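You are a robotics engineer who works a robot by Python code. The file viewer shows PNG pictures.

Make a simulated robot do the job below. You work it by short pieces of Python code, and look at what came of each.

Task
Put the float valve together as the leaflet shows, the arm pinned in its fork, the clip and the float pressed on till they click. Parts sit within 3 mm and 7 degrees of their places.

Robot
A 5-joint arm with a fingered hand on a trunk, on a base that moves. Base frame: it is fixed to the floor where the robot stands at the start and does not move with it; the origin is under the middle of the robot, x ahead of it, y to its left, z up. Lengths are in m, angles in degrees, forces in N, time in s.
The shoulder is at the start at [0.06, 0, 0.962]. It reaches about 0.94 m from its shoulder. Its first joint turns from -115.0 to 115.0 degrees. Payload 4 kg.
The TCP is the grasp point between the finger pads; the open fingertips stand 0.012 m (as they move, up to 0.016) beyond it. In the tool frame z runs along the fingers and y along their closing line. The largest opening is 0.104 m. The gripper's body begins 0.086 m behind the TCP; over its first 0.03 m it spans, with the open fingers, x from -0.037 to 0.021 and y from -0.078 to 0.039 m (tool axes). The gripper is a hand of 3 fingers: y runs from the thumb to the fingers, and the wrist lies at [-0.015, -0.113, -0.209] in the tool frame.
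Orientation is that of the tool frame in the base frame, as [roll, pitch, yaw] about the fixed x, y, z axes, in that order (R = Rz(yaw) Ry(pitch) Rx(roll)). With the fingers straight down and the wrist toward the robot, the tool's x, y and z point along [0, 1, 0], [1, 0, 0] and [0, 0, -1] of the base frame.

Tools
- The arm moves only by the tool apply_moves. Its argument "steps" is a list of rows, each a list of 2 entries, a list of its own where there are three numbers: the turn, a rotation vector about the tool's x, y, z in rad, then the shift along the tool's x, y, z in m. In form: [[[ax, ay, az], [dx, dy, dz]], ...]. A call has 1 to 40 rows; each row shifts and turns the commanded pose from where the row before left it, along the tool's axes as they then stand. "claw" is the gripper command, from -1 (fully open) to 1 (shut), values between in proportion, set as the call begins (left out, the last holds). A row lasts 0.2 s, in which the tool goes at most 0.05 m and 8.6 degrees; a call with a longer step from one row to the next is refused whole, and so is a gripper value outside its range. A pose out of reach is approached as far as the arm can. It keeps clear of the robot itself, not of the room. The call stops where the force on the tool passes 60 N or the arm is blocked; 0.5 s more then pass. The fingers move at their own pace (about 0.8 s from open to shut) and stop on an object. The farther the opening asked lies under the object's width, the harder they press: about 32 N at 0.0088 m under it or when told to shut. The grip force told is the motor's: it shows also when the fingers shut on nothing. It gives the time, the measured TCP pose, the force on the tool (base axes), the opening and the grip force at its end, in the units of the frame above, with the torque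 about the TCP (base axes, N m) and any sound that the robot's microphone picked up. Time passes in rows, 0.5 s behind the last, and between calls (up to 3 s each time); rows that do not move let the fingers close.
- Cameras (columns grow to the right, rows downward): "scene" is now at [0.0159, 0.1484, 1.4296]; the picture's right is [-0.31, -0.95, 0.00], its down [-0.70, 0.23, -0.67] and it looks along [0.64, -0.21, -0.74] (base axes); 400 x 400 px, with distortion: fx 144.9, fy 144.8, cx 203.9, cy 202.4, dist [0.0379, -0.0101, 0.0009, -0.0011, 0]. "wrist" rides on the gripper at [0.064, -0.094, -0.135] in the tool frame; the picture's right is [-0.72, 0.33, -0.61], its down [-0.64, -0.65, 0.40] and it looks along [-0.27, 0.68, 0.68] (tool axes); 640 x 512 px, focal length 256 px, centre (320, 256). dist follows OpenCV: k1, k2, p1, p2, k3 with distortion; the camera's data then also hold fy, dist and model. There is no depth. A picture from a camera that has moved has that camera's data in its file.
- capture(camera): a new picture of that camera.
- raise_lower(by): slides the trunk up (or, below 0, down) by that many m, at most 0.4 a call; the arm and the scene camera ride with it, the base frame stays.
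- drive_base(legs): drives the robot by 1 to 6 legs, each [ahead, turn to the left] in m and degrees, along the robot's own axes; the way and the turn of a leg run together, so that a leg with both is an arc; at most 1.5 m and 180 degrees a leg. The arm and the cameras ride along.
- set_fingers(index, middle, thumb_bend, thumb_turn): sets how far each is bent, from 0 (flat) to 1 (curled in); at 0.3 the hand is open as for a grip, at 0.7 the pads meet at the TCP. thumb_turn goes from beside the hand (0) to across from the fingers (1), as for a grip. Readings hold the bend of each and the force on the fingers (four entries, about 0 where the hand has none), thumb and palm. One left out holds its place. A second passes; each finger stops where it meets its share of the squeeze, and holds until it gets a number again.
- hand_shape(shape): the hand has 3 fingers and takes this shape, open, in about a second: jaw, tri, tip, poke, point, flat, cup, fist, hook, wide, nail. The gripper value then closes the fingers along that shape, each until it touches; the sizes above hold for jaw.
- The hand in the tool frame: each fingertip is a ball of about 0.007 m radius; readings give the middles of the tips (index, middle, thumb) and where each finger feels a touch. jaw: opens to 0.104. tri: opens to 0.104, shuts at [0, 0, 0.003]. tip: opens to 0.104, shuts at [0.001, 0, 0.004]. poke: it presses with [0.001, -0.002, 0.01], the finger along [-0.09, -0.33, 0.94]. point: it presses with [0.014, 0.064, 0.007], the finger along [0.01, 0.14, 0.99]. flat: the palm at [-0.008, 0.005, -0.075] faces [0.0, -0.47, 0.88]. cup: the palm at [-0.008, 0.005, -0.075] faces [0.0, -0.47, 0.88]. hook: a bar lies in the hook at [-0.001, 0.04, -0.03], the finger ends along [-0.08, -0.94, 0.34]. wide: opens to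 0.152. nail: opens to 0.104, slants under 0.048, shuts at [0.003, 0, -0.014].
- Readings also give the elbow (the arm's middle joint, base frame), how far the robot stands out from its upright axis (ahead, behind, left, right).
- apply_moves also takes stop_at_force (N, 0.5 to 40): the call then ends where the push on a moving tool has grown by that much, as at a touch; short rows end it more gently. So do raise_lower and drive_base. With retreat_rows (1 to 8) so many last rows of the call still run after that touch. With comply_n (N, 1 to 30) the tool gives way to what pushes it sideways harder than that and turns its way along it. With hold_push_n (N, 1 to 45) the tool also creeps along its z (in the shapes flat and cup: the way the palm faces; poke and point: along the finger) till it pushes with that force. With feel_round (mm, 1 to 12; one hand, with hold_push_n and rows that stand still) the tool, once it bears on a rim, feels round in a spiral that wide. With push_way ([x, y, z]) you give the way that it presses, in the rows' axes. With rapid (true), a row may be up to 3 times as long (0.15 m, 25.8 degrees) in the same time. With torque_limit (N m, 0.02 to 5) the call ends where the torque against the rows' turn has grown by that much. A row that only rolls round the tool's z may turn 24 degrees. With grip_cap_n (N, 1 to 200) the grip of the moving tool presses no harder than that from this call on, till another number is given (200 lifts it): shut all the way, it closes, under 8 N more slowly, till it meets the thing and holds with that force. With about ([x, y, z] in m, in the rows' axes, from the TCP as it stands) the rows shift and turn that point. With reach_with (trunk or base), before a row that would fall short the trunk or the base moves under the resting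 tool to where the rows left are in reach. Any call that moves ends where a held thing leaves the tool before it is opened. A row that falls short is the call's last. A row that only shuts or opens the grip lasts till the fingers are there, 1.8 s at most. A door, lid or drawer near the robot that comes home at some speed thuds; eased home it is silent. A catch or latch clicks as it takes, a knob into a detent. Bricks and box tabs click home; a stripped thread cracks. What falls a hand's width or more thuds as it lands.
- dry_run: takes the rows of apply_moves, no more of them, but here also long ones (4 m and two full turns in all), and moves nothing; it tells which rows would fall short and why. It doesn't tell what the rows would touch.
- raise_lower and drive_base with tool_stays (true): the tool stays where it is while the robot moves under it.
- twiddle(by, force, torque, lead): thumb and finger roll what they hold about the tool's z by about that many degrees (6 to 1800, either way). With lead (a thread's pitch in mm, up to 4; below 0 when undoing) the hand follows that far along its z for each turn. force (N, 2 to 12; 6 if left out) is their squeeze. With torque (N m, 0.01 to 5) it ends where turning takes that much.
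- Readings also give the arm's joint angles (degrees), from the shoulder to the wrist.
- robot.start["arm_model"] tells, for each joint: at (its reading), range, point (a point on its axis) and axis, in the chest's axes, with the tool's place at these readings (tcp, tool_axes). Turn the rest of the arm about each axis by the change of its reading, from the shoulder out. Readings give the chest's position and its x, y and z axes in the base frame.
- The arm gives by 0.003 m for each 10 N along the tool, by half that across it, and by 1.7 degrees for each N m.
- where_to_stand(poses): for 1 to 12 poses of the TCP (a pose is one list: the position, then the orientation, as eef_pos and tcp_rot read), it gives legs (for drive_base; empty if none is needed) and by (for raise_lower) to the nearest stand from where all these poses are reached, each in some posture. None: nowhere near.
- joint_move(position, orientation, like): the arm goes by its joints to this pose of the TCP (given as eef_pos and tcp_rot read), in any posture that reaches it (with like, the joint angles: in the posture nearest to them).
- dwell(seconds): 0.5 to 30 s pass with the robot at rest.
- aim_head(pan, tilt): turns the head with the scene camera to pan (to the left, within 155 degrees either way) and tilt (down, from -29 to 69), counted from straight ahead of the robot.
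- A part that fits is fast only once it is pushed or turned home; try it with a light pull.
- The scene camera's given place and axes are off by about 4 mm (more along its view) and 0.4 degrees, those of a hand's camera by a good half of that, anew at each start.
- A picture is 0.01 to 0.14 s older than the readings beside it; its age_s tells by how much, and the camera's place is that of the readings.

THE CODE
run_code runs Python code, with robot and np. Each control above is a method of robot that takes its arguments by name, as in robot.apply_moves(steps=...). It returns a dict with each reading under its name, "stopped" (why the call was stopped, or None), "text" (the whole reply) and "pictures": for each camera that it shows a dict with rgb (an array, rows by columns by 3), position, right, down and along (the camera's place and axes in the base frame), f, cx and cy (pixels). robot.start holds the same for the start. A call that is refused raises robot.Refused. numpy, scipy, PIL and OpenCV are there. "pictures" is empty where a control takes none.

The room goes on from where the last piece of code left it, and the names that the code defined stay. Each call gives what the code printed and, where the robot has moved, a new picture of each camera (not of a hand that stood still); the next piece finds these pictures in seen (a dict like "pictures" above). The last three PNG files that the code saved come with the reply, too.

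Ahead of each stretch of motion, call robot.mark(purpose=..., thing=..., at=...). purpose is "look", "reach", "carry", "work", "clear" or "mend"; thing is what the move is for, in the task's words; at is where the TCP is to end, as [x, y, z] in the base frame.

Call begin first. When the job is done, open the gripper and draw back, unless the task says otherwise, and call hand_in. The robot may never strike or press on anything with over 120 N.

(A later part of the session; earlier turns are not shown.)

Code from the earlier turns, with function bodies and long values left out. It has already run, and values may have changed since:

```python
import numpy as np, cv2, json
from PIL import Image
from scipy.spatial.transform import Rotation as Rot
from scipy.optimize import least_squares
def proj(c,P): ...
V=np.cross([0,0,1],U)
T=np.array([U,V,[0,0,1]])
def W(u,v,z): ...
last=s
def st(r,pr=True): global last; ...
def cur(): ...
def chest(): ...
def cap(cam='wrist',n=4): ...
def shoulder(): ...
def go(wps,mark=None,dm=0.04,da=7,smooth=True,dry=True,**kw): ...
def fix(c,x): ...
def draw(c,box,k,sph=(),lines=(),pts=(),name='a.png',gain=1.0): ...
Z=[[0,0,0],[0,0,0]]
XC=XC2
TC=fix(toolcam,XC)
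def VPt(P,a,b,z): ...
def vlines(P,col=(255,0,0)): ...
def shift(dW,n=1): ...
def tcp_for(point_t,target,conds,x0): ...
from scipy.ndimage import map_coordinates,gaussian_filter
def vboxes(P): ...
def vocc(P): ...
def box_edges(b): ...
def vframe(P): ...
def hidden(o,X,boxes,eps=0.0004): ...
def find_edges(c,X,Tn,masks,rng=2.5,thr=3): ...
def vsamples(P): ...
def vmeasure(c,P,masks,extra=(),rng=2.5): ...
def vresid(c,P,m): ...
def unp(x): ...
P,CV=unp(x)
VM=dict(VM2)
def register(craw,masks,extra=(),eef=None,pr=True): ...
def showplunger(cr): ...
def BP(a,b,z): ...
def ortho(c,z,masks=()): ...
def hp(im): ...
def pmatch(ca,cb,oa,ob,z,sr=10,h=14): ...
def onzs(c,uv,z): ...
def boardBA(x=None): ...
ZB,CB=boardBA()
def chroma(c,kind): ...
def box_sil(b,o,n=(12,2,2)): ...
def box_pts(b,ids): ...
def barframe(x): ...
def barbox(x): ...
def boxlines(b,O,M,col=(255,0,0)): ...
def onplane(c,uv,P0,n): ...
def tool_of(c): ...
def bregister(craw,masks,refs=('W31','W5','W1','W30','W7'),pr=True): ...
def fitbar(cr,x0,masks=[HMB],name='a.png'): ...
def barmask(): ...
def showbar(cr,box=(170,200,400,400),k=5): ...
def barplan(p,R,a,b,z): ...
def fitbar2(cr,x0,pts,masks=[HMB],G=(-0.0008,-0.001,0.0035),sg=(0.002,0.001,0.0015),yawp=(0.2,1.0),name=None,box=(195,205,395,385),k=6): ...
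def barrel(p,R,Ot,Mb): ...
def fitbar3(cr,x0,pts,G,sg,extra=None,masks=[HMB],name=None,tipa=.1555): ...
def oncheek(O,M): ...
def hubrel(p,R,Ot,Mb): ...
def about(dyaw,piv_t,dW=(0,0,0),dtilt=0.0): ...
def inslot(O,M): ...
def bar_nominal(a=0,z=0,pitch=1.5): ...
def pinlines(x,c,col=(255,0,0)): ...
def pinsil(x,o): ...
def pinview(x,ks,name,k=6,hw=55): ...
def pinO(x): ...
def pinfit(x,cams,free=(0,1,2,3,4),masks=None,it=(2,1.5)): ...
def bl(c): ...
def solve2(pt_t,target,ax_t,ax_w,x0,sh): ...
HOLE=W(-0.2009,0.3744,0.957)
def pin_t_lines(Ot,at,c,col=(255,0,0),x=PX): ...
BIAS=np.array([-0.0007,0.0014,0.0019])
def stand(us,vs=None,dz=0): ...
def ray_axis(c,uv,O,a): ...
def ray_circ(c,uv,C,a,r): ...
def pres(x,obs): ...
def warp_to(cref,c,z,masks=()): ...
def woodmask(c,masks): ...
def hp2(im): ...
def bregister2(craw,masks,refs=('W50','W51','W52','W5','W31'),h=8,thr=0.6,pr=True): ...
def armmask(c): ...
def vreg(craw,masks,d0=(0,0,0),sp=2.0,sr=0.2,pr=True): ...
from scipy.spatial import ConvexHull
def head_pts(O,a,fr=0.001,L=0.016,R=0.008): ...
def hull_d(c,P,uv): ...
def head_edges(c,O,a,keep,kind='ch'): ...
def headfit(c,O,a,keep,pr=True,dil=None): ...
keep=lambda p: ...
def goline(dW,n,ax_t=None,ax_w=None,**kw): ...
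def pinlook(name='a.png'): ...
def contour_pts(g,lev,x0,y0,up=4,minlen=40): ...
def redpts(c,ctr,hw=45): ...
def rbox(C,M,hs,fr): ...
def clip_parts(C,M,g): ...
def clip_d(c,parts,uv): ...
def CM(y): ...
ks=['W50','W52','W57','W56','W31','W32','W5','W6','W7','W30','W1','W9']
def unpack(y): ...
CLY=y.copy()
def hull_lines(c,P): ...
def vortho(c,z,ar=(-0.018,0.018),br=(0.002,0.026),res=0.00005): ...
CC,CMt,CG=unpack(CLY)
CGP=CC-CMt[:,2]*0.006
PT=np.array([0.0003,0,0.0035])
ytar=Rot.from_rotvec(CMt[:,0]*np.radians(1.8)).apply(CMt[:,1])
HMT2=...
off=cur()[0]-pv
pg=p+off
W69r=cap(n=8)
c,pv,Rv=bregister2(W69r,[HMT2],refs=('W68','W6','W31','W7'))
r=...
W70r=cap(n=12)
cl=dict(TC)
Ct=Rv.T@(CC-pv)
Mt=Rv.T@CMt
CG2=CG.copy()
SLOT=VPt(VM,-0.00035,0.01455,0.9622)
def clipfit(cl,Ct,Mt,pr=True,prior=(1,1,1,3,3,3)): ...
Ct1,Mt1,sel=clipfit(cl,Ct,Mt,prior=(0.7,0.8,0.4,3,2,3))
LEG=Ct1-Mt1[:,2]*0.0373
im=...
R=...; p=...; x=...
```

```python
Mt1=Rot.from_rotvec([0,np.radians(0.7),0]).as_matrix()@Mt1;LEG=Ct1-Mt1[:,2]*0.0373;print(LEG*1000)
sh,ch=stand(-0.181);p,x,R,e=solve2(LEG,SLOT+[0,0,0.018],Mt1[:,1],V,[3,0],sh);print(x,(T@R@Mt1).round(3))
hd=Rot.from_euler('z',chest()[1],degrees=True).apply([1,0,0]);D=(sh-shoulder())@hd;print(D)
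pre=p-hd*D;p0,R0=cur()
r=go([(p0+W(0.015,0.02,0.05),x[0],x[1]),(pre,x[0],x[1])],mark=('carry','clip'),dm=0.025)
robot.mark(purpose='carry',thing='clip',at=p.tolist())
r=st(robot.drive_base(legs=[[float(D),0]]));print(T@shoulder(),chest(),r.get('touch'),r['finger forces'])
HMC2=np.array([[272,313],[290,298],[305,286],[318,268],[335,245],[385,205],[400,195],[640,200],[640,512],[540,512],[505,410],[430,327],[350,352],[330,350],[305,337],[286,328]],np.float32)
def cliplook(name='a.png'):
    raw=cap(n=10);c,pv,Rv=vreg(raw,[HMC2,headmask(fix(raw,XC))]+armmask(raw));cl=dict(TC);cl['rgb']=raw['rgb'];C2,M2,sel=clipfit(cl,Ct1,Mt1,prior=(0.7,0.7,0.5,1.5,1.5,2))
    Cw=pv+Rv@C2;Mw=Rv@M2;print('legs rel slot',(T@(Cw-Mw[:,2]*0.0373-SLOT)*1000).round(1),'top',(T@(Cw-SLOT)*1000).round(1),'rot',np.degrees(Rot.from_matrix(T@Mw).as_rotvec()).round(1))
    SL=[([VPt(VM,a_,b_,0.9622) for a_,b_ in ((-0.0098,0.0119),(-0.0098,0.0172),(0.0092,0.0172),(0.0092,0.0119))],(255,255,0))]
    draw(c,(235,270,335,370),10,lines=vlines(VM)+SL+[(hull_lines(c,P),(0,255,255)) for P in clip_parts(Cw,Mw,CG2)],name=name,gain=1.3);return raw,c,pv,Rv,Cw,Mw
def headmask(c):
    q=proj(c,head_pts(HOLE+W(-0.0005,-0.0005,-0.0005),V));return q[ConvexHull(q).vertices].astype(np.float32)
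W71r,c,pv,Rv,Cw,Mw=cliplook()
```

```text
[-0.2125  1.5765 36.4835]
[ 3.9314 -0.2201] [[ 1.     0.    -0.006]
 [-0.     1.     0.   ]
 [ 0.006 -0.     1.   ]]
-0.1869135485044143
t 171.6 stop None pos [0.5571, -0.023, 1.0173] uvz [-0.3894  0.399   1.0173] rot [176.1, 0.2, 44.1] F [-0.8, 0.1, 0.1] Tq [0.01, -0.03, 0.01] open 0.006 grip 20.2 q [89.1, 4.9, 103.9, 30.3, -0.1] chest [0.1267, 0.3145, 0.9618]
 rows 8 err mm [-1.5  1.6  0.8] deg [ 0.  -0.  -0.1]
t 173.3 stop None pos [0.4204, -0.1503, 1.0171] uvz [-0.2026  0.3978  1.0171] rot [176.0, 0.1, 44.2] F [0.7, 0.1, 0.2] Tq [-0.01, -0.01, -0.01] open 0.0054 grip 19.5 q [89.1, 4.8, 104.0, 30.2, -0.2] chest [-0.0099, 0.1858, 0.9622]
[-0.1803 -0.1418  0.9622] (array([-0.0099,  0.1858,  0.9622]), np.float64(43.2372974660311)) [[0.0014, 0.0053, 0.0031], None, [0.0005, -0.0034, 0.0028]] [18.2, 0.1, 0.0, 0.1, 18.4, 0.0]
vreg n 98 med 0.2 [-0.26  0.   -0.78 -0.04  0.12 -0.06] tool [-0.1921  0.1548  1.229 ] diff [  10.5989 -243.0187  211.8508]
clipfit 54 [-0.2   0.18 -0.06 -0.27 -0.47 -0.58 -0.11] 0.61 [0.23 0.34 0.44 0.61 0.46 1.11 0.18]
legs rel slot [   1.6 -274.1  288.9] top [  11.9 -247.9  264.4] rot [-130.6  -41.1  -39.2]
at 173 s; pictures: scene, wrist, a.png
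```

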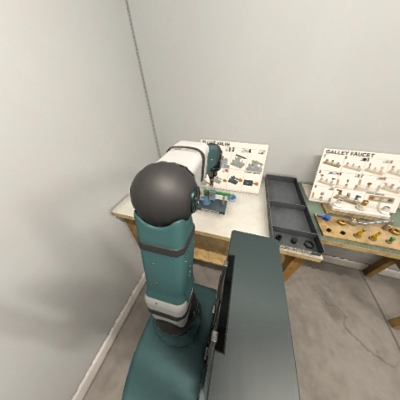

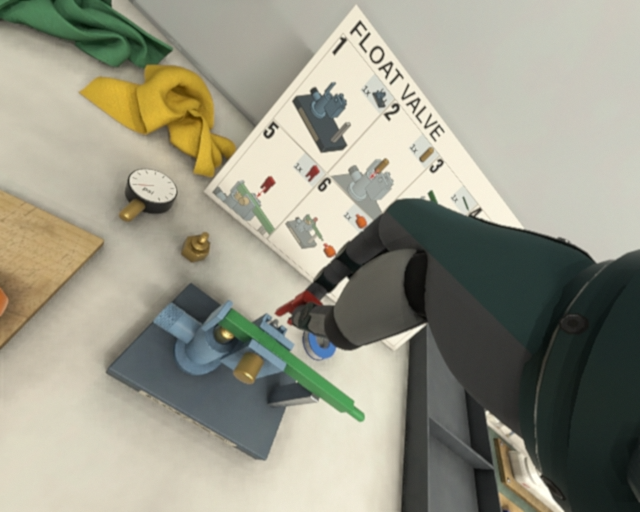

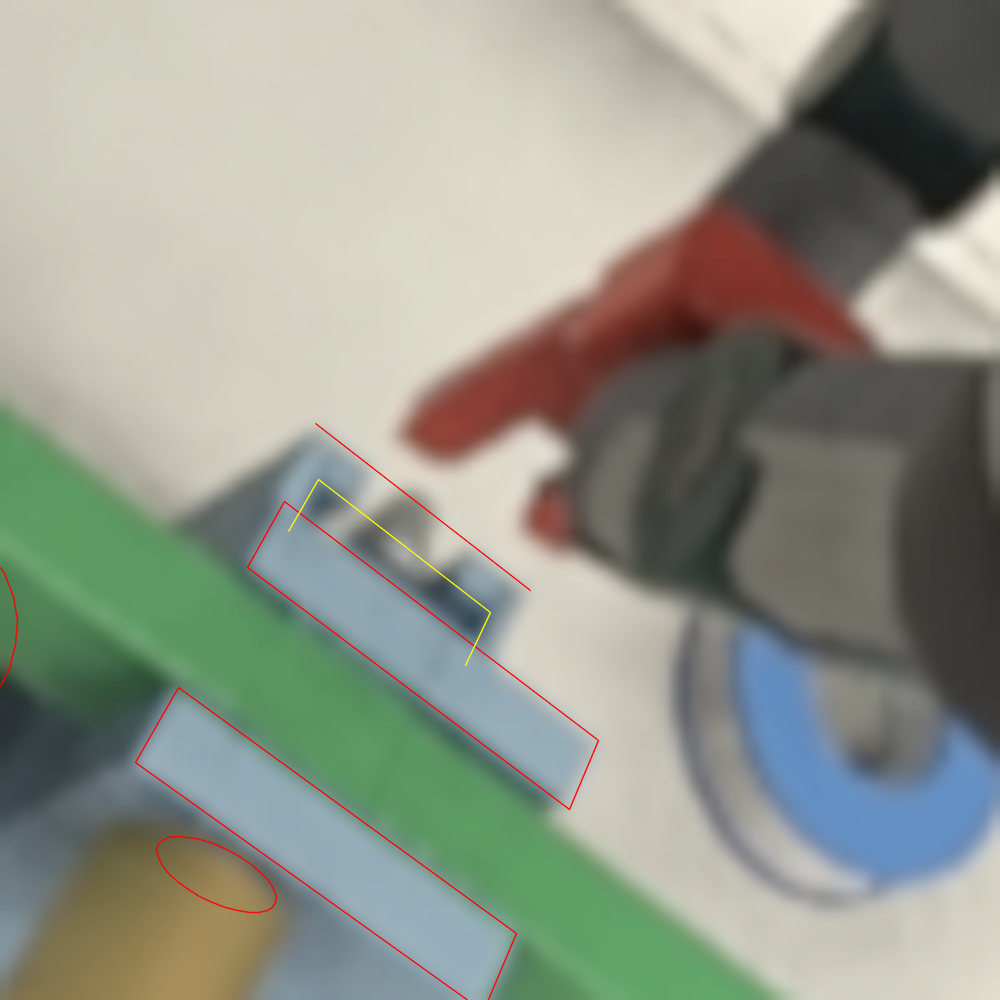

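```python
def tool_of(c):
    Mc=np.array([c['right'],c['down'],c['along']]).T;Mq=np.array([TC['right'],TC['down'],TC['along']]).T;R=Mc@Mq.T;return c['position']-R@TC['position'],R
W71r,c,pv,Rv,Cw,Mw=cliplook();CV['W71']=c
y=np.zeros(3)
for it in range(2):
    uv=head_edges(c,HOLE+W(y[0],y[1],0)*1e-3+W(0,0,-0.0005),V,lambda p:True)
    r=least_squares(lambda y:(hull_d(c,head_pts(HOLE+W(y[0],y[1],0)*1e-3+W(0,0,-0.0005),V),uv)-y[2])/0.15,y,loss='soft_l1');y=r.x
print(len(uv),y,T@c['position'])
ev={k:head_edges(CV[k],HOLE+W(-0.5,-1,-0.5)*1e-3,V,(lambda p:not(p[0]>307 and p[1]<268)) if k=='W67' else (lambda p:True)) for k in ('W67','W71')}
r=least_squares(lambda y:np.concatenate([(hull_d(CV[k],head_pts(HOLE+W(*y[:3])*1e-3,V),ev[k])-y[3])/0.15 for k in ev]),[0,0,0,0.],loss='soft_l1');print(r.x)
```

```text
vreg n 96 med 0.18 [-0.25  0.08 -0.81 -0.02  0.12 -0.07] tool [-0.2032  0.3982  1.0166] diff [-0.5526  0.4001 -0.4919]
clipfit 54 [-0.16  0.14 -0.02 -0.48 -0.78  0.49 -0.1 ] 0.69 [0.22 0.34 0.43 0.59 0.44 1.11 0.17]
legs rel slot [-1.5  1.8 18.2] top [-2.3  1.6 55.4] rot [ 0.4 -1.2 -0.4]
93 [-0.6751 -0.7842  0.1374] [-0.2673  0.2937  1.1462]
[-0.584  -0.8148 -0.7658  0.1138]
at 173 s; pictures: a.png
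```

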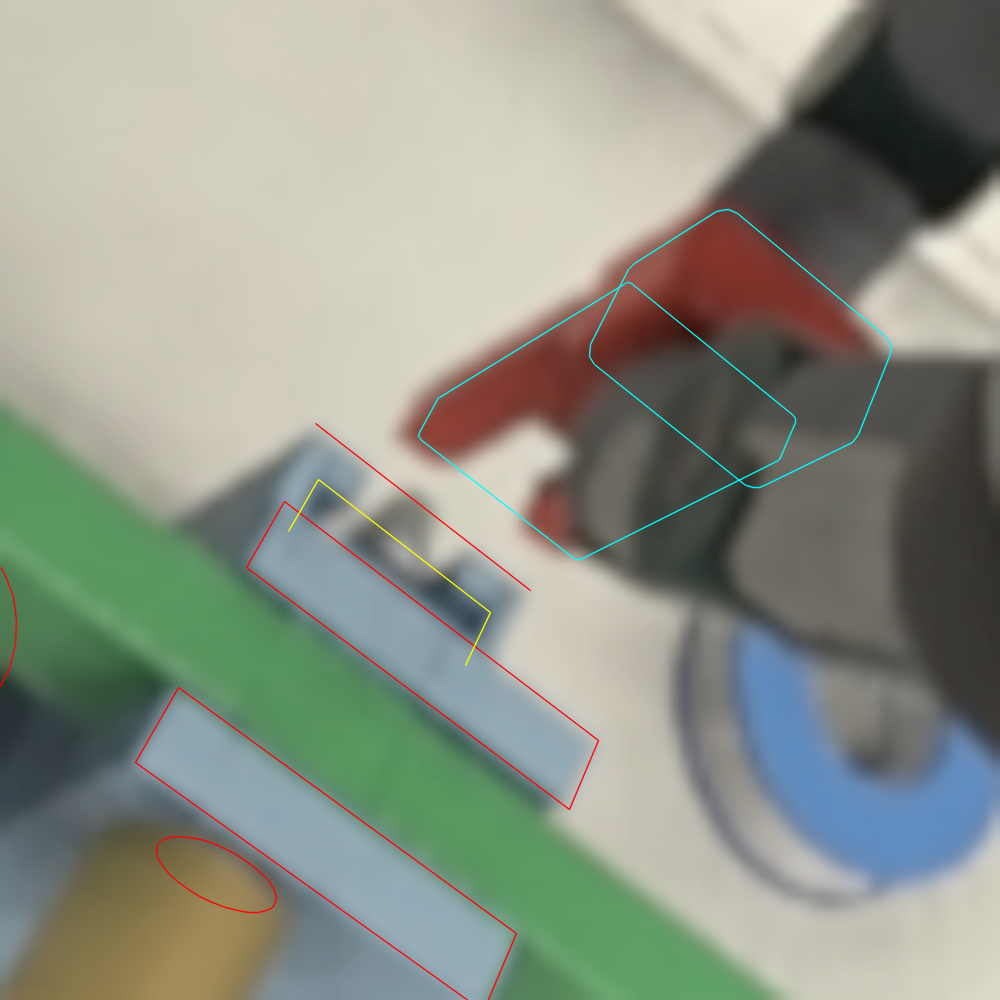

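```python
def clip_parts(C,M,g):
    P=[rbox(C-M[:,2]*g[2]/2,M,[g[0]/2,g[1]/2,g[2]/2],0.0012),rbox(C-M[:,2]*(g[2]-0.002+g[5])/2+M[:,1]*g[6],M,[g[3]/2,g[4]/2,(g[5]-g[2]+0.002)/2],0.0004)];return P
def outline_edges(c,parts,keep,rng=2.0):
    f=gaussian_filter(c['rgb'].astype(float),(0.4,0.4,0));ds=np.arange(-rng-.5,rng+.51,.125);out=[]
    for j,P in enumerate(parts):
        q=proj(c,P);hl=q[ConvexHull(q).vertices];hl=np.vstack([hl,hl[:1]]);s=np.r_[0,np.cumsum(np.linalg.norm(np.diff(hl,axis=0),axis=1))];ss=np.arange(0,s[-1],1.0)
        Q=np.stack([np.interp(ss,s,hl[:,i]) for i in (0,1)],1);tg=np.roll(Q,-1,0)-np.roll(Q,1,0);tg/=np.linalg.norm(tg,axis=1)[:,None];n=np.stack([tg[:,1],-tg[:,0]],1)
        oth=[o for i,o in enumerate(parts) if i!=j];dO=np.min([hull_d(c,o,Q) for o in oth],0) if oth else np.ones(len(Q))
        for p_,n_,do in zip(Q,n,dO):
            if do<0.3 or not keep(p_): continue
            qq=p_+n_*ds[:,None]-.5;pr=np.stack([map_coordinates(f[...,ch],[qq[:,1],qq[:,0]],order=3) for ch in range(3)],1)
            ci,co=pr[:4].mean(0),pr[-4:].mean(0)
            if ci[0]<1.5*ci[1] or co[0]>1.45*co[1] or np.linalg.norm(ci-co)<25: continue
            g=(pr-ci)@(co-ci)/np.sum((co-ci)**2);i=np.where((g[:-1]<0.5)&(g[1:]>=0.5))[0]
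            if len(i)==1: i=i[0];out.append(p_+n_*(ds[i]+.125*(0.5-g[i])/(g[i+1]-g[i])))
    return np.array(out)
y=CLY.copy();y[11]=33;y[12]=0
for it in range(2):
    pr_=clip_parts(*unpack(y));sel={k:outline_edges(CB[k],pr_,lambda p:3<p[0]<636 and 3<p[1]<508) for k in ks+['W68','W69']}
    sel={k:v[np.abs(clip_d(CB[k],pr_,v))<1.3] for k,v in sel.items() if len(v)}
    def f(y):
        pr=clip_parts(*unpack(y));return np.r_[np.concatenate([(clip_d(CB[k],pr,sel[k])-y[13])/0.3 for k in sel]),(y[11]-33)/0.01,y[12]/0.05]
    r=least_squares(f,y,loss='cauchy',f_scale=1.5);y=r.x
print(y.round(2),np.median(np.abs(r.fun))*.3);CLY2=y.copy();CG2=unpack(y)[2].copy();CG2[5]=CLY2[2]*1e-3-ZB;print(CG2)
TH=np.array([[291,322],[291,312],[298,302],[306,301],[312,300],[317,303],[345,303],[345,340],[294,335]],np.float32)
def clipfit(cl,Ct,Mc,pr=True,prior=(1,1,1,3,3,3),keep=lambda p:True):
    piv=Ct-Mc[:,2]*0.006
    def mk(y):
        Q=Rot.from_rotvec(np.radians(y[3:6])).as_matrix();return piv+y[:3]*1e-3+Q@(Ct-piv),Q@Mc
    y=np.zeros(7)
    for it in range(3):
        sel=outline_edges(cl,clip_parts(*mk(y),CG2),lambda p:keep(p) and cv2.pointPolygonTest(TH,(float(p[0]),float(p[1])),True)<-1)
        r=least_squares(lambda y:np.r_[(clip_d(cl,clip_parts(*mk(y),CG2),sel)-CLY2[13]-y[6])/0.3,y[:6]/np.array(prior),y[6]/0.1],y,loss='cauchy',f_scale=1.5);y=r.x
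    if pr: print('clipfit',len(sel),y.round(2),np.median(np.abs(r.fun)).round(2),np.sqrt(np.diag(np.linalg.pinv(r.jac.T@r.jac))).round(2))
    return mk(y)+(sel,)
cl['rgb']=W71r['rgb'];C2,M2,sel=clipfit(cl,Ct1,Mt1,prior=(0.7,0.7,0.5,2,2,2));print(C2*1000,(C2-M2[:,2]*CG2[5])*1000,M2)
im=draw(cl,(265,275,335,345),13,lines=[(hull_lines(cl,P),(0,255,255)) for P in clip_parts(C2,M2,CG2)],name=None,gain=1.3)
for q in sel: cv2.circle(im,tuple(((q-[265,275])*13).round().astype(int)),2,(0,255,0),-1)
Image.fromarray(im).save('a.png');Cw=pv+Rv@C2;Mw=Rv@M2;print('legs rel slot',(T@(Cw-Mw[:,2]*CG2[5]-SLOT)*1000).round(1),'top',(T@(Cw-SLOT)*1000).round(1),'rot',np.degrees(Rot.from_matrix(T@Mw).as_rotvec()).round(1))
```

```text
[-471.25  284.85  897.13   12.6    -0.09    2.39   17.23    9.59   13.14   17.1     4.62   33.     -0.64    0.01] 0.19359549871969586
[ 0.0172  0.0096  0.0131  0.0171  0.0046  0.0376 -0.0006]
clipfit 69 [ 0.63  0.07  0.11 -1.27 -0.4   0.3   0.01] 0.29 [0.2  0.34 0.45 0.38 0.3  0.7  0.09]
[ 0.5855  4.074  -0.6263] [ 0.2019  2.3262 36.9053] [[-0.9998 -0.0174  0.0102]
 [-0.0169  0.9988  0.0465]
 [-0.011   0.0463 -0.9989]]
legs rel slot [-2.5  2.2 17.7] top [-3.1  1.4 55.3] rot [ 1.2 -0.8 -0.2]
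at 173 s; pictures: a.png
```

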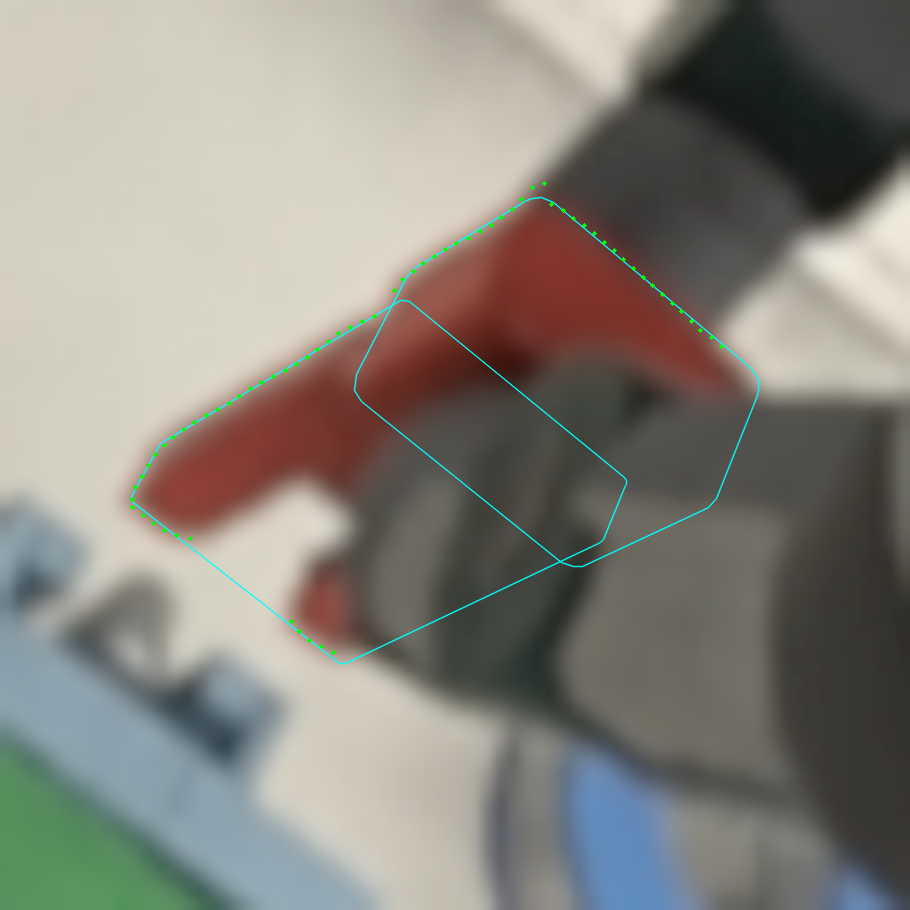

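```python
Ct1,Mt1=C2,M2;LEG=Ct1-Mt1[:,2]*CG2[5]+Mt1[:,1]*CG2[6]
def cliplook(name='a.png'):
    raw=cap(n=10);c,pv,Rv=vreg(raw,[HMC2,headmask(fix(raw,XC))]+armmask(raw));cl=dict(TC);cl['rgb']=raw['rgb']
    cw=dict(c);zc=lambda p:onplane(c,p,VPt(VM,0,0.0119,0.96),V)[2]
    C2,M2,sel=clipfit(cl,Ct1,Mt1,prior=(0.7,0.7,0.5,2,2,2),keep=lambda p:zc(p)>0.9665)
    Cw=pv+Rv@C2;Mw=Rv@M2;print('legs rel slot',(T@(Cw-Mw[:,2]*CG2[5]+Mw[:,1]*CG2[6]-SLOT)*1000).round(1),'top',(T@(Cw-SLOT)*1000).round(1),'rot',np.degrees(Rot.from_matrix(T@Mw).as_rotvec()).round(1))
    SL=[([VPt(VM,a_,b_,0.9622) for a_,b_ in ((-0.0098,0.0119),(-0.0098,0.0172),(0.0092,0.0172),(0.0092,0.0119))],(255,255,0))]
    i1=draw(c,(255,275,335,355),9,lines=vlines(VM)+SL+[(hull_lines(c,P),(0,255,255)) for P in clip_parts(Cw,Mw,CG2)],name=None,gain=1.3);i2=draw(c,(255,275,335,355),9,name=None,gain=1.3);Image.fromarray(np.hstack([i1,i2])).save(name);return raw,c,pv,Rv,Cw,Mw
off=cur()[0]-pv;dR=cur()[1]@Rv.T
p,x,R,e=solve2(LEG,SLOT+W(-0.0002,0.0012,0.0017),Mt1[:,1],dR@V,[3,0],shoulder());print(x)
r=go([(p+off+[0,0,0.005],x[0],x[1]),(p+off,x[0],x[1])],mark=('carry','clip'),dm=0.006,stop_at_force=3)
W72r,c,pv,Rv,Cw,Mw=cliplook()
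```

```text
[ 2.7749 -0.6097]
t 174.6 stop None pos [0.4202, -0.1526, 1.0004] uvz [-0.2009  0.3994  1.0004] rot [177.4, 0.4, 44.2] F [-0.9, -0.1, 0.4] Tq [0.01, 0.0, 0.01] open 0.0054 grip 19.6 q [89.4, 6.0, 104.7, 29.5, -0.6] chest [-0.0095, 0.1861, 0.9622]
 rows 4 err mm [-0.5  1.2 -0.7] deg [ 0.2 -0.   0.1]
vreg n 91 med 0.17 [-2.36 -0.94 -0.06 -0.1  -0.01  0.01] tool [-0.201   0.3981  1.001 ] diff [-0.1033 -1.2188  0.5799]
clipfit 58 [-0.   -0.03  0.02  0.59  0.33  0.98  0.01] 0.28 [0.19 0.33 0.43 0.74 0.4  0.97 0.1 ]
legs rel slot [-0.4  0.3  2. ] top [-0.9  1.4 39.6] rot [-0.6 -0.7 -1.1]
at 175 s; pictures: scene, wrist, a.png
```

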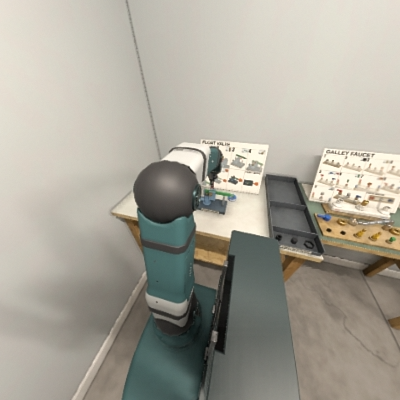

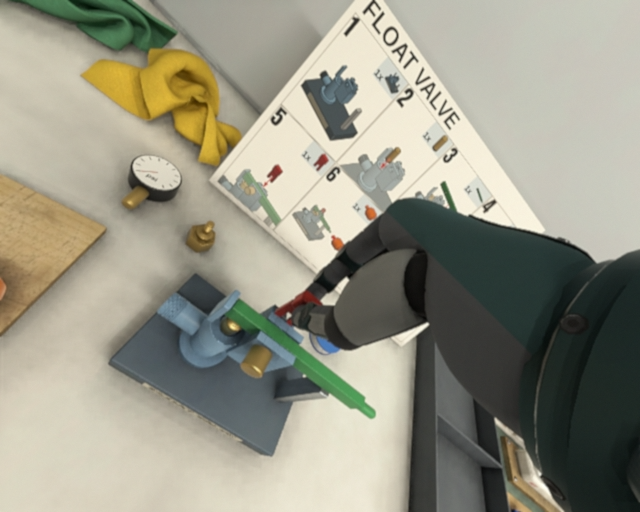

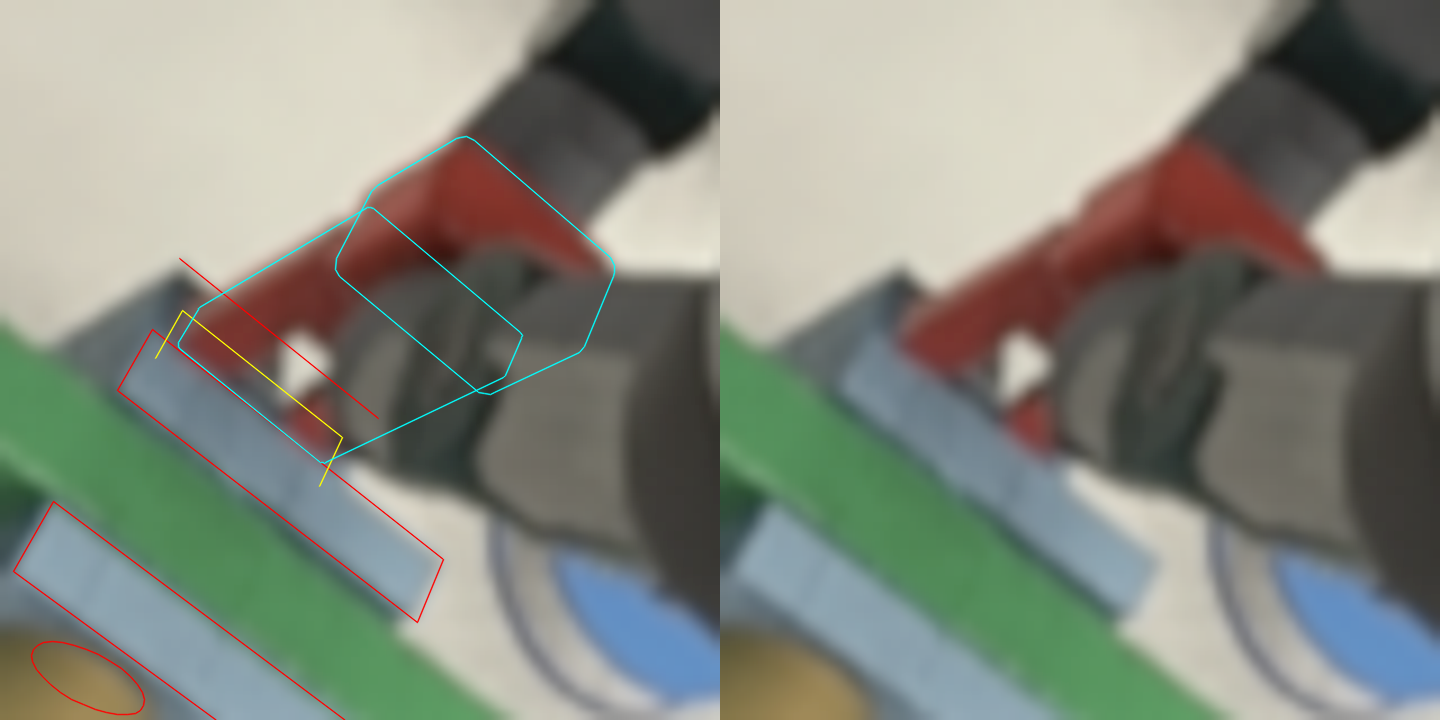

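```python
robot.mark(purpose='carry',thing='clip',at=(cur()[0]+W(0,-0.001,-0.009)).tolist())
r=goline([W(0,-0.0009,-0.0003)]+[W(0,-0.0009,-0.0003-0.0015*i) for i in range(1,7)],0,np.array([0,1.,0]),stop_at_force=3.5)
W73r,c,pv,Rv,Cw,Mw=cliplook()
```

```text
t 175.9 stop stopped in row 4: the force on the tool changed by as much as was asked; the commanded pose now lies on the row's line, as far along as the tool got pos [0.4184, -0.151, 1.0005] uvz [-0.2007  0.397   1.0005] rot [177.2, 0.3, 44.3] F [-1.0, -0.1, 1.7] Tq [0.01, -0.02, 0.01] open 0.0056 grip 20.3 q [89.3, 5.9, 105.0, 29.4, -0.5] chest [-0.0096, 0.1862, 0.9622]
 moved [ 0.2 -2.4  0.1] F uvz [ 0.8 -0.6  1.7] [[0.0005, 0.0059, 0.0029], None, [0.0012, -0.0044, 0.0031]] [18.4, 0.1, 0.0, 0.0, 18.5, 0.0] []
vreg n 85 med 0.17 [ 0.16 -0.82  0.05 -0.07  0.07  0.01] tool [-0.2015  0.3971  1.0005] diff [-0.7981  0.1848  0.0096]
clipfit 57 [-0.04  0.13 -0.03 -1.36 -1.06  2.58  0.01] 0.24 [0.2  0.33 0.43 0.72 0.35 1.03 0.1 ]
legs rel slot [-0.2  0.6  1.6] top [-1.4  0.3 39.2] rot [ 1.4 -1.9 -2.8]
at 176 s; pictures: scene, wrist, a.png
```

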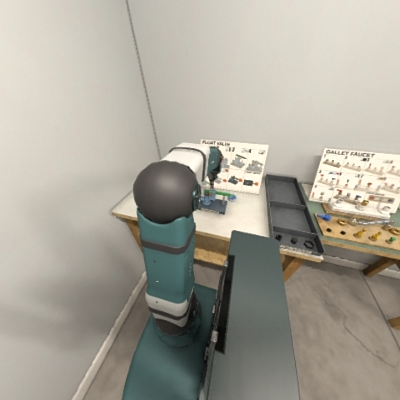

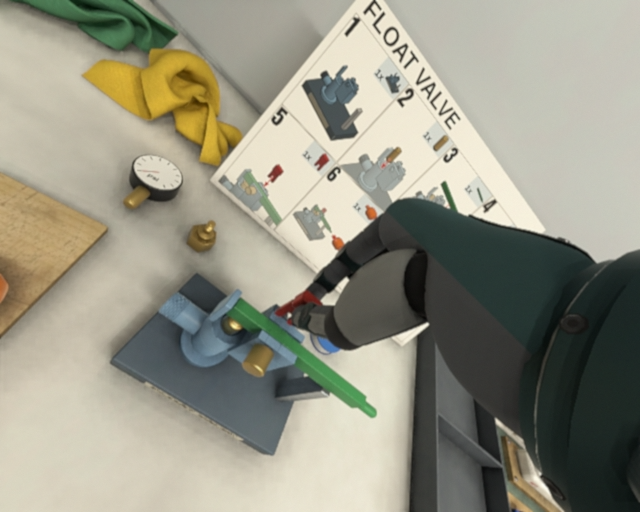

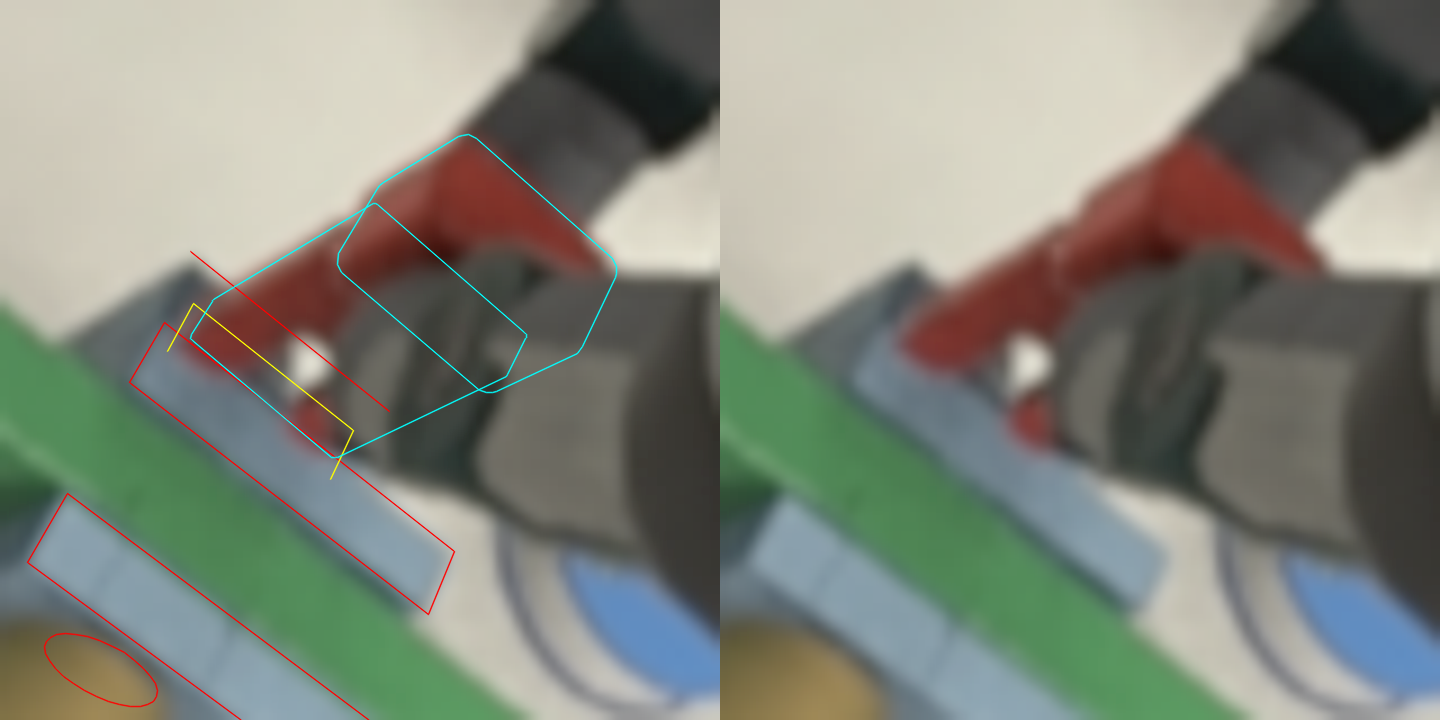

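```python
CV['W73']=c
im=vortho(c,0.9654,res=0.00003);Image.fromarray(im).save('a.png')
cl['rgb']=W73r['rgb'];C3,M3,sel=clipfit(cl,Ct1,Mt1,prior=(0.7,0.7,0.5,2,2,2));L3=C3-M3[:,2]*CG2[5]+M3[:,1]*CG2[6];Lw=pv+Rv@L3
dr=(Lw-c['position']);dr/=dr[2];Lw2=Lw+dr*(0.9654-Lw[2]);print(T@(Lw-SLOT)*1000,T@(Lw2-SLOT)*1000,np.degrees(Rot.from_matrix(T@Rv@M3).as_rotvec()).round(1))
```

```text
clipfit 72 [-0.01  0.1  -0.03 -0.09 -0.41  0.86  0.01] 0.41 [0.19 0.33 0.43 0.4  0.34 0.81 0.1 ]
[-0.5019 -0.1399  1.5933] [-1.1206 -1.1467  3.2   ] [ 0.1 -1.4 -1. ]
at 176 s; pictures: a.png
```

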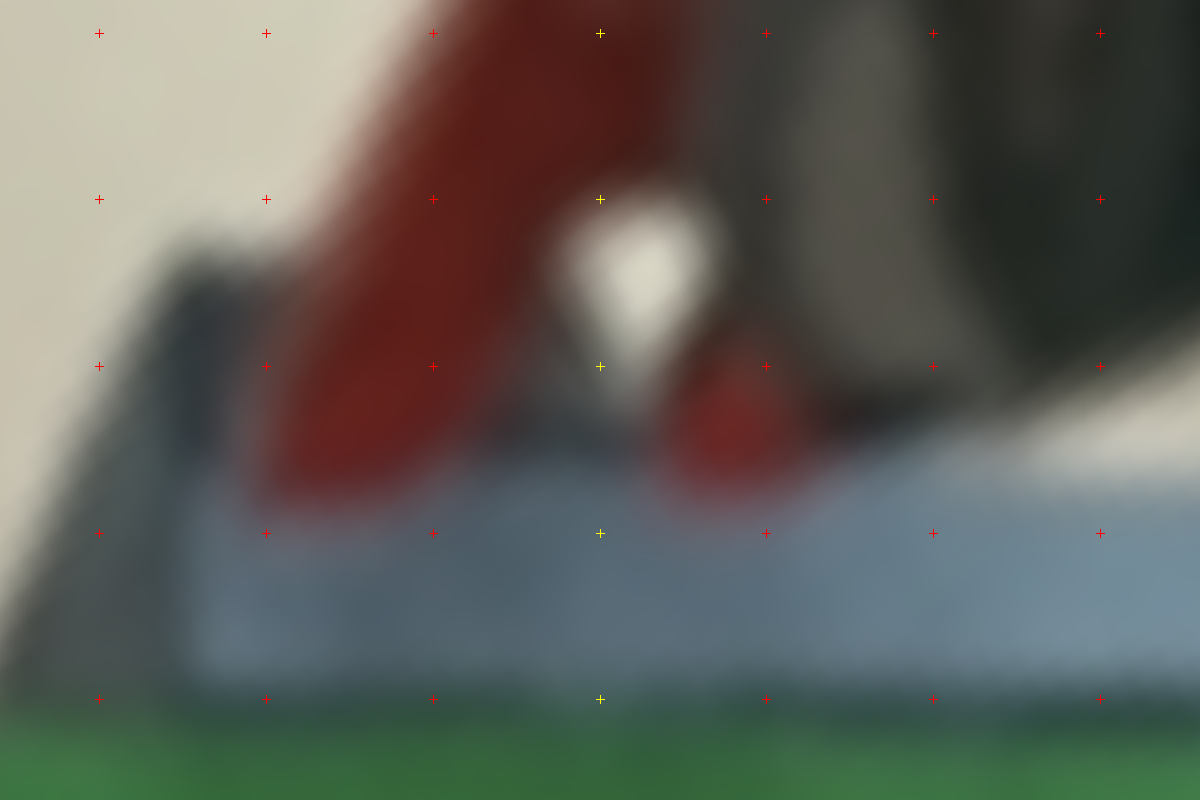

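```python
r=goline([W(0,0,0.001),W(0.0016,0.0019,0.001),W(0.0016,0.0019,0.0)],0,np.array([0,1.,0]),stop_at_force=3.5)
# the clip is nearer to the camera than fitted: move it along the view ray
dt=Rv.T@(Lw2-Lw);Ct1=C3+dt;Mt1=M3;LEG=Ct1-Mt1[:,2]*CG2[5]+Mt1[:,1]*CG2[6];pv73=pv.copy()
W74r,c,pv,Rv,Cw,Mw=cliplook();print('moved',T@(pv-pv73)*1000)
Image.fromarray(vortho(c,0.9654+pv[2]-pv73[2],res=0.00004)).save('b.png')
```

```text
t 176.8 stop None pos [0.4197, -0.1544, 1.0004] uvz [-0.1993  0.4003  1.0004] rot [177.3, 0.4, 44.3] F [-0.7, -0.1, 0.1] Tq [0.01, 0.0, -0.03] open 0.0056 grip 19.8 q [89.5, 6.3, 104.5, 29.5, -0.6] chest [-0.0095, 0.1861, 0.9622]
 moved [ 1.4  3.4 -0.1] F uvz [ 0.6 -0.4  0.1] [[0.0005, 0.0066, 0.0026], None, [0.001, -0.0036, 0.0026]] [18.3, 0.0, 0.0, 0.1, 18.3, 0.0] []
vreg n 95 med 0.16 [-0.71  0.24  0.7  -0.21  0.02 -0.07] tool [-0.2     0.3999  1.0002] diff [-0.6709 -0.3809 -0.2052]
clipfit 66 [ 0.07 -0.41  0.13  1.66  1.1   0.85 -0.02] 0.26 [0.2  0.35 0.46 0.5  0.35 0.96 0.1 ]
legs rel slot [-0.3  0.3  2.8] top [-0.5  2.  40.3] rot [-1.6 -0.3 -1.9]
moved [ 1.5147  2.7996 -0.3148]
at 177 s; pictures: scene, wrist, a.png, b.png
```

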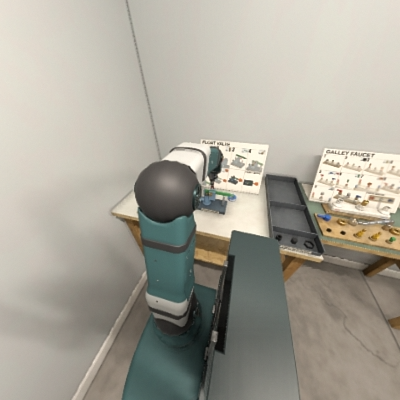

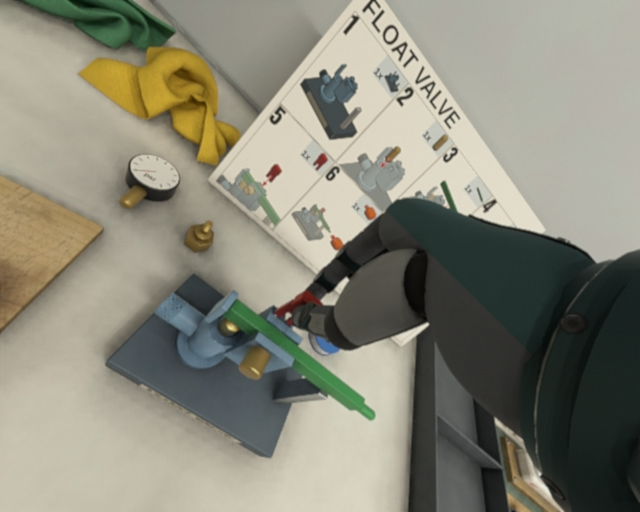

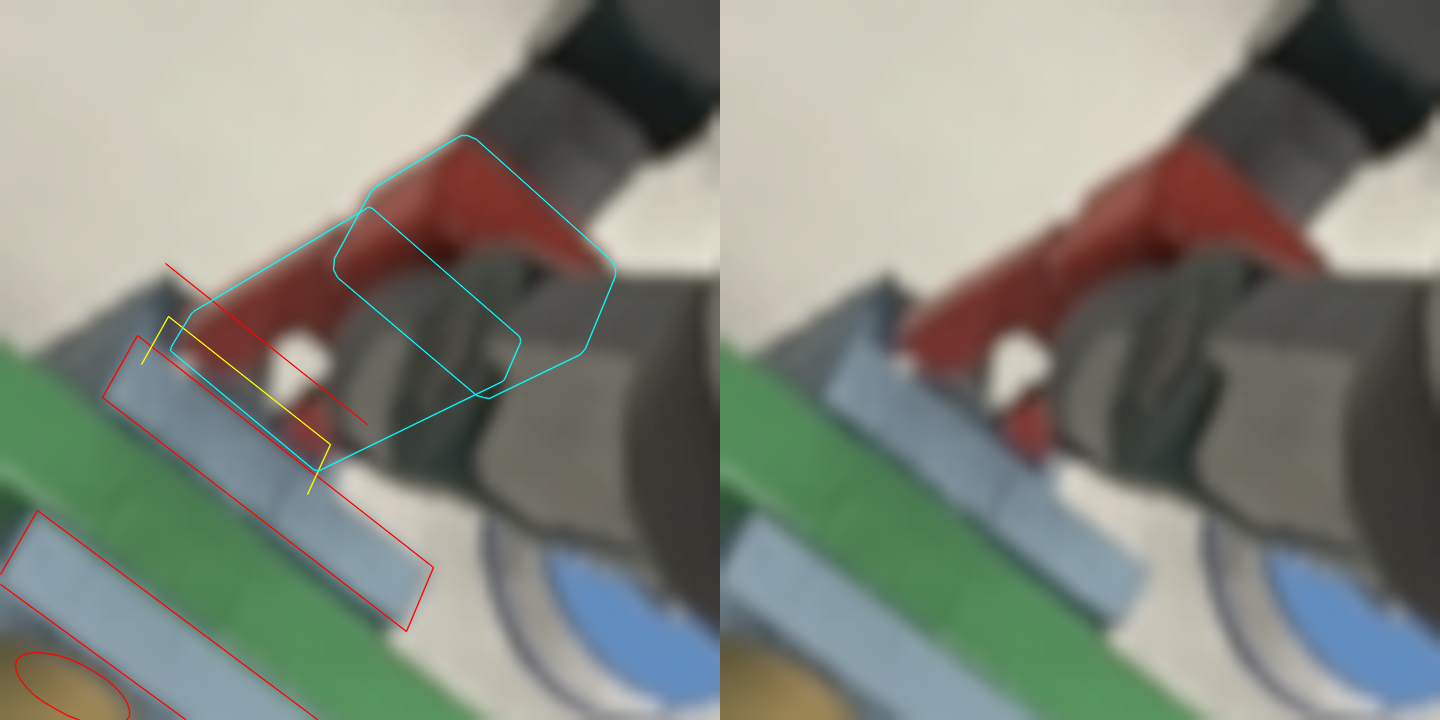

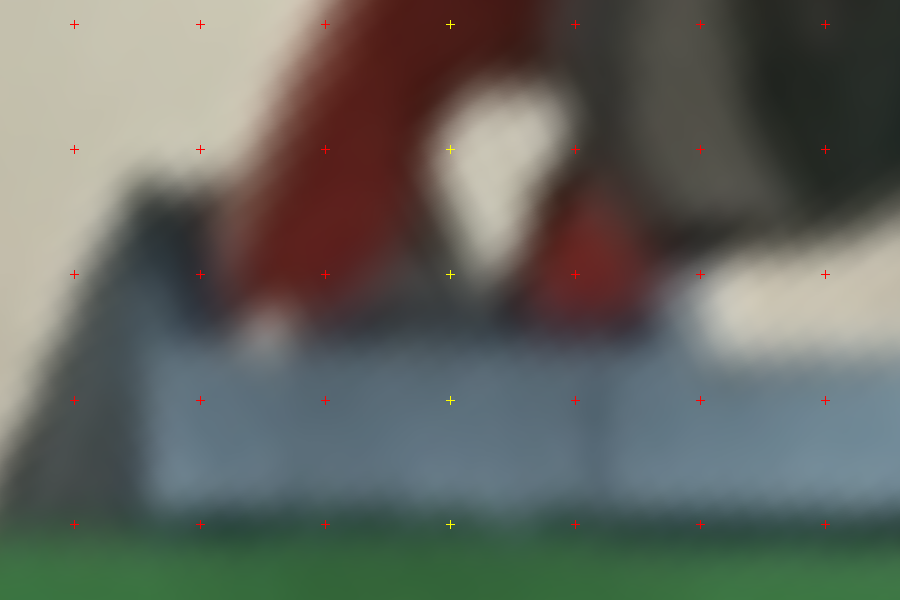

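```python
r=goline([W(0,-0.0002,-0.0013),W(0,-0.0009,-0.002)]+[W(0,-0.0009,-0.002-0.0015*i) for i in range(1,7)],0,np.array([0,1.,0]),stop_at_force=3.5)
W75r,c,pv,Rv,Cw,Mw=cliplook();print('moved',T@(pv-pv73)*1000)
```

```text
t 178.8 stop None pos [0.418, -0.1532, 0.9899] uvz [-0.1989  0.3983  0.9899] rot [177.2, 0.4, 44.3] F [1.0, -0.1, -0.6] Tq [0.0, -0.02, -0.01] open 0.0058 grip 19.8 q [89.5, 6.6, 106.0, 27.6, -0.7] chest [-0.0094, 0.1861, 0.9622]
 moved [  0.4  -2.  -10.5] F uvz [-0.7  0.8 -0.6] [[0.0022, 0.0068, 0.0035], None, [0.0008, -0.0037, 0.0027]] [18.8, 0.0, 0.0, 0.1, 18.2, 0.1] []
vreg n 85 med 0.15 [ 0.49 -0.63 -0.15 -0.08  0.07  0.08] tool [-0.1996  0.3987  0.9892] diff [-0.6983  0.4198 -0.7275]
clipfit 48 [ 0.12 -0.41  0.15  1.11 -0.13  0.97  0.  ] 0.25 [0.21 0.36 0.47 1.58 0.93 1.07 0.1 ]
legs rel slot [ 0.7 -0.6 -8.3] top [-0.3  0.7 29.3] rot [-1.  -1.6 -2. ]
moved [  1.9004   1.5608 -11.3371]
at 179 s; pictures: scene, wrist, a.png
```

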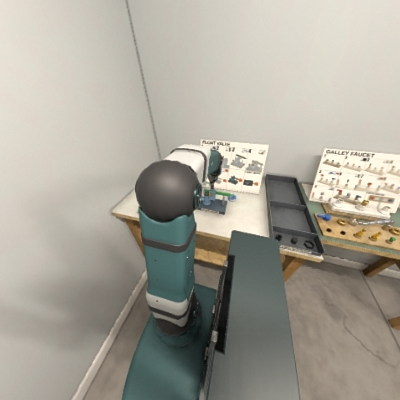

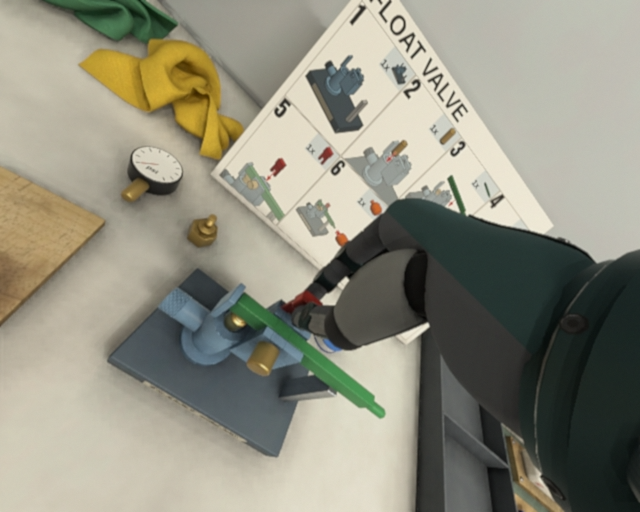

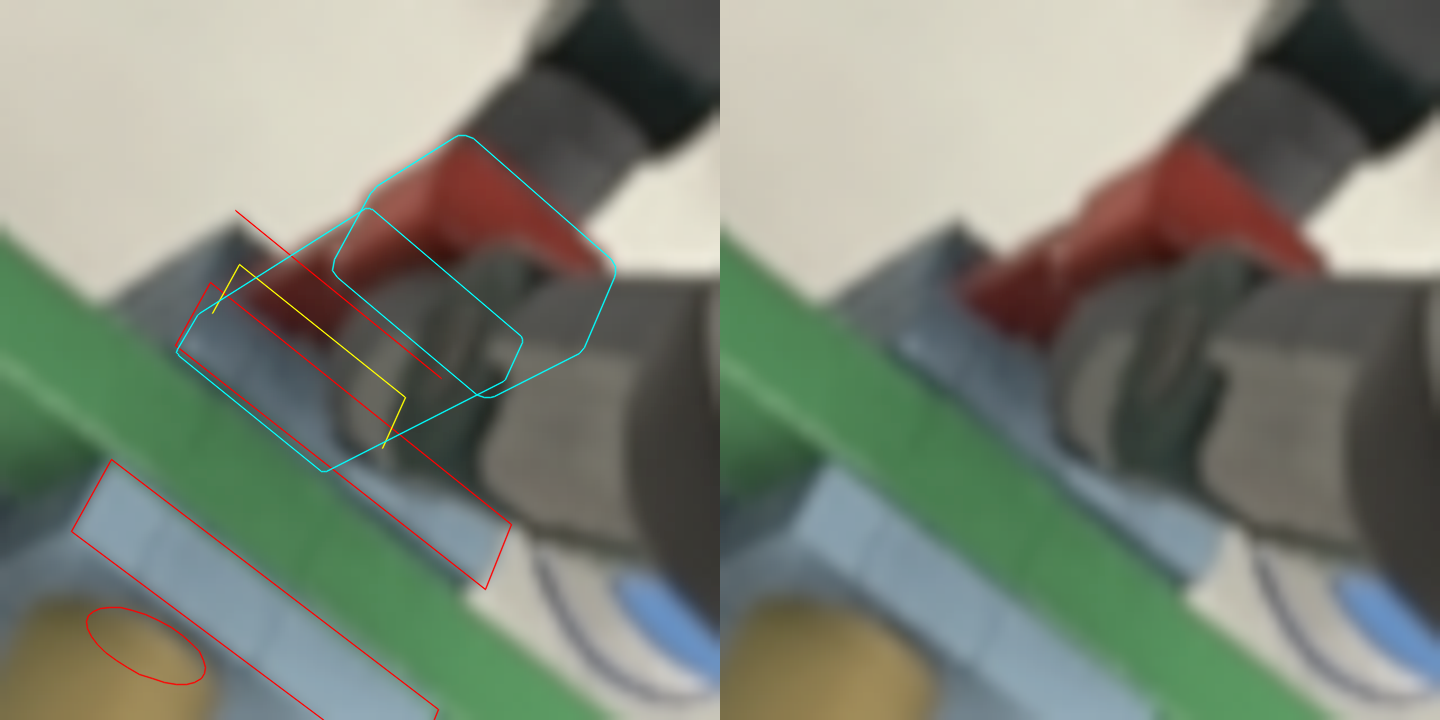

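```python
robot.mark(purpose='work',thing='clip',at=(cur()[0]+W(0,0,-0.006)).tolist())
r=goline([W(-0.0003,0,-0.0012*i) for i in range(1,10)],0,np.array([0,1.,0]),stop_at_force=15);print(r['text'])
W76r,c,pv,Rv,Cw,Mw=cliplook();print('moved',T@(pv-pv73)*1000)
```

```text
t 180.8 stop None pos [0.4186, -0.1536, 0.9827] uvz [-0.1991  0.399   0.9827] rot [177.1, 0.4, 44.3] F [-1.2, 0.6, 8.3] Tq [-0.02, 0.0, 0.02] open 0.0059 grip 20.1 q [89.5, 7.0, 106.8, 26.2, -0.7] chest [-0.0103, 0.188, 0.9611]
 moved [-0.2  0.7 -7.2] F uvz [ 0.5 -1.3  8.3] [[0.0021, 0.0053, 0.0033], None, [0.0014, -0.0031, 0.0029]] [19.6, 0.0, 0.0, 0.0, 20.4, 0.0] ['heard: snap']
time: 180.8
eef_pos: [0.4186, -0.1536, 0.9827]
tcp_rot: [177.1, 0.4, 44.3]
ft_force: [-1.2, 0.6, 8.3]
ft_torque: [-0.02, 0.0, 0.02]
opening: 0.0059
grip_force: 20.1
shape: tip
bend: [0.68, 1.0, 0.69, 1.0]
finger forces: [19.6, 0.0, 0.0, 0.0, 20.4, 0.0]
fingertips: [[0.0014, 0.0098, 0.0038], [-0.0084, -0.0023, -0.0579], [0.0007, -0.0093, 0.0034]]
touch: [[0.0021, 0.0053, 0.0033], -, [0.0014, -0.0031, 0.0029]]
joint angles: [89.5, 7.0, 0.0, 106.8, 0.0, 26.2, -0.7]
elbow: [0.0861, 0.1688, 1.2956]
joints allow a turn about the tool's z of: [0.0, 0.0]
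trunk travel left (down, up): [-0.475, 0.515]
robot x, y, heading: [-0.012, 0.1868, 43.1]
stands out: [0.286, 0.286, 0.326, 0.58]
chest position: [-0.0103, 0.188, 0.9611]
chest axes: [[0.7285, 0.685, 0.0002], [-0.685, 0.7285, -0.0006], [-0.0005, 0.0003, 1.0]]
head pan, tilt: [-74.9, 42.1]
heard: snap
vreg n 86 med 0.14 [ 0.11 -0.46 -0.47 -0.12 -0.01  0.01] tool [-0.1994  0.399   0.9827] diff [-0.3301  0.0581  0.033 ]
clipfit 45 [-0.11 -0.04 -0.02  2.34 -1.35  1.21  0.  ] 0.43 [0.21 0.34 0.43 2.73 1.39 1.24 0.1 ]
legs rel slot [  1.8  -0.5 -14.5] top [ 0.1  1.5 23. ] rot [-2.  -2.7 -2.3]
moved [  2.1067   1.9017 -17.7766]
at 181 s; pictures: scene, wrist, a.png
```

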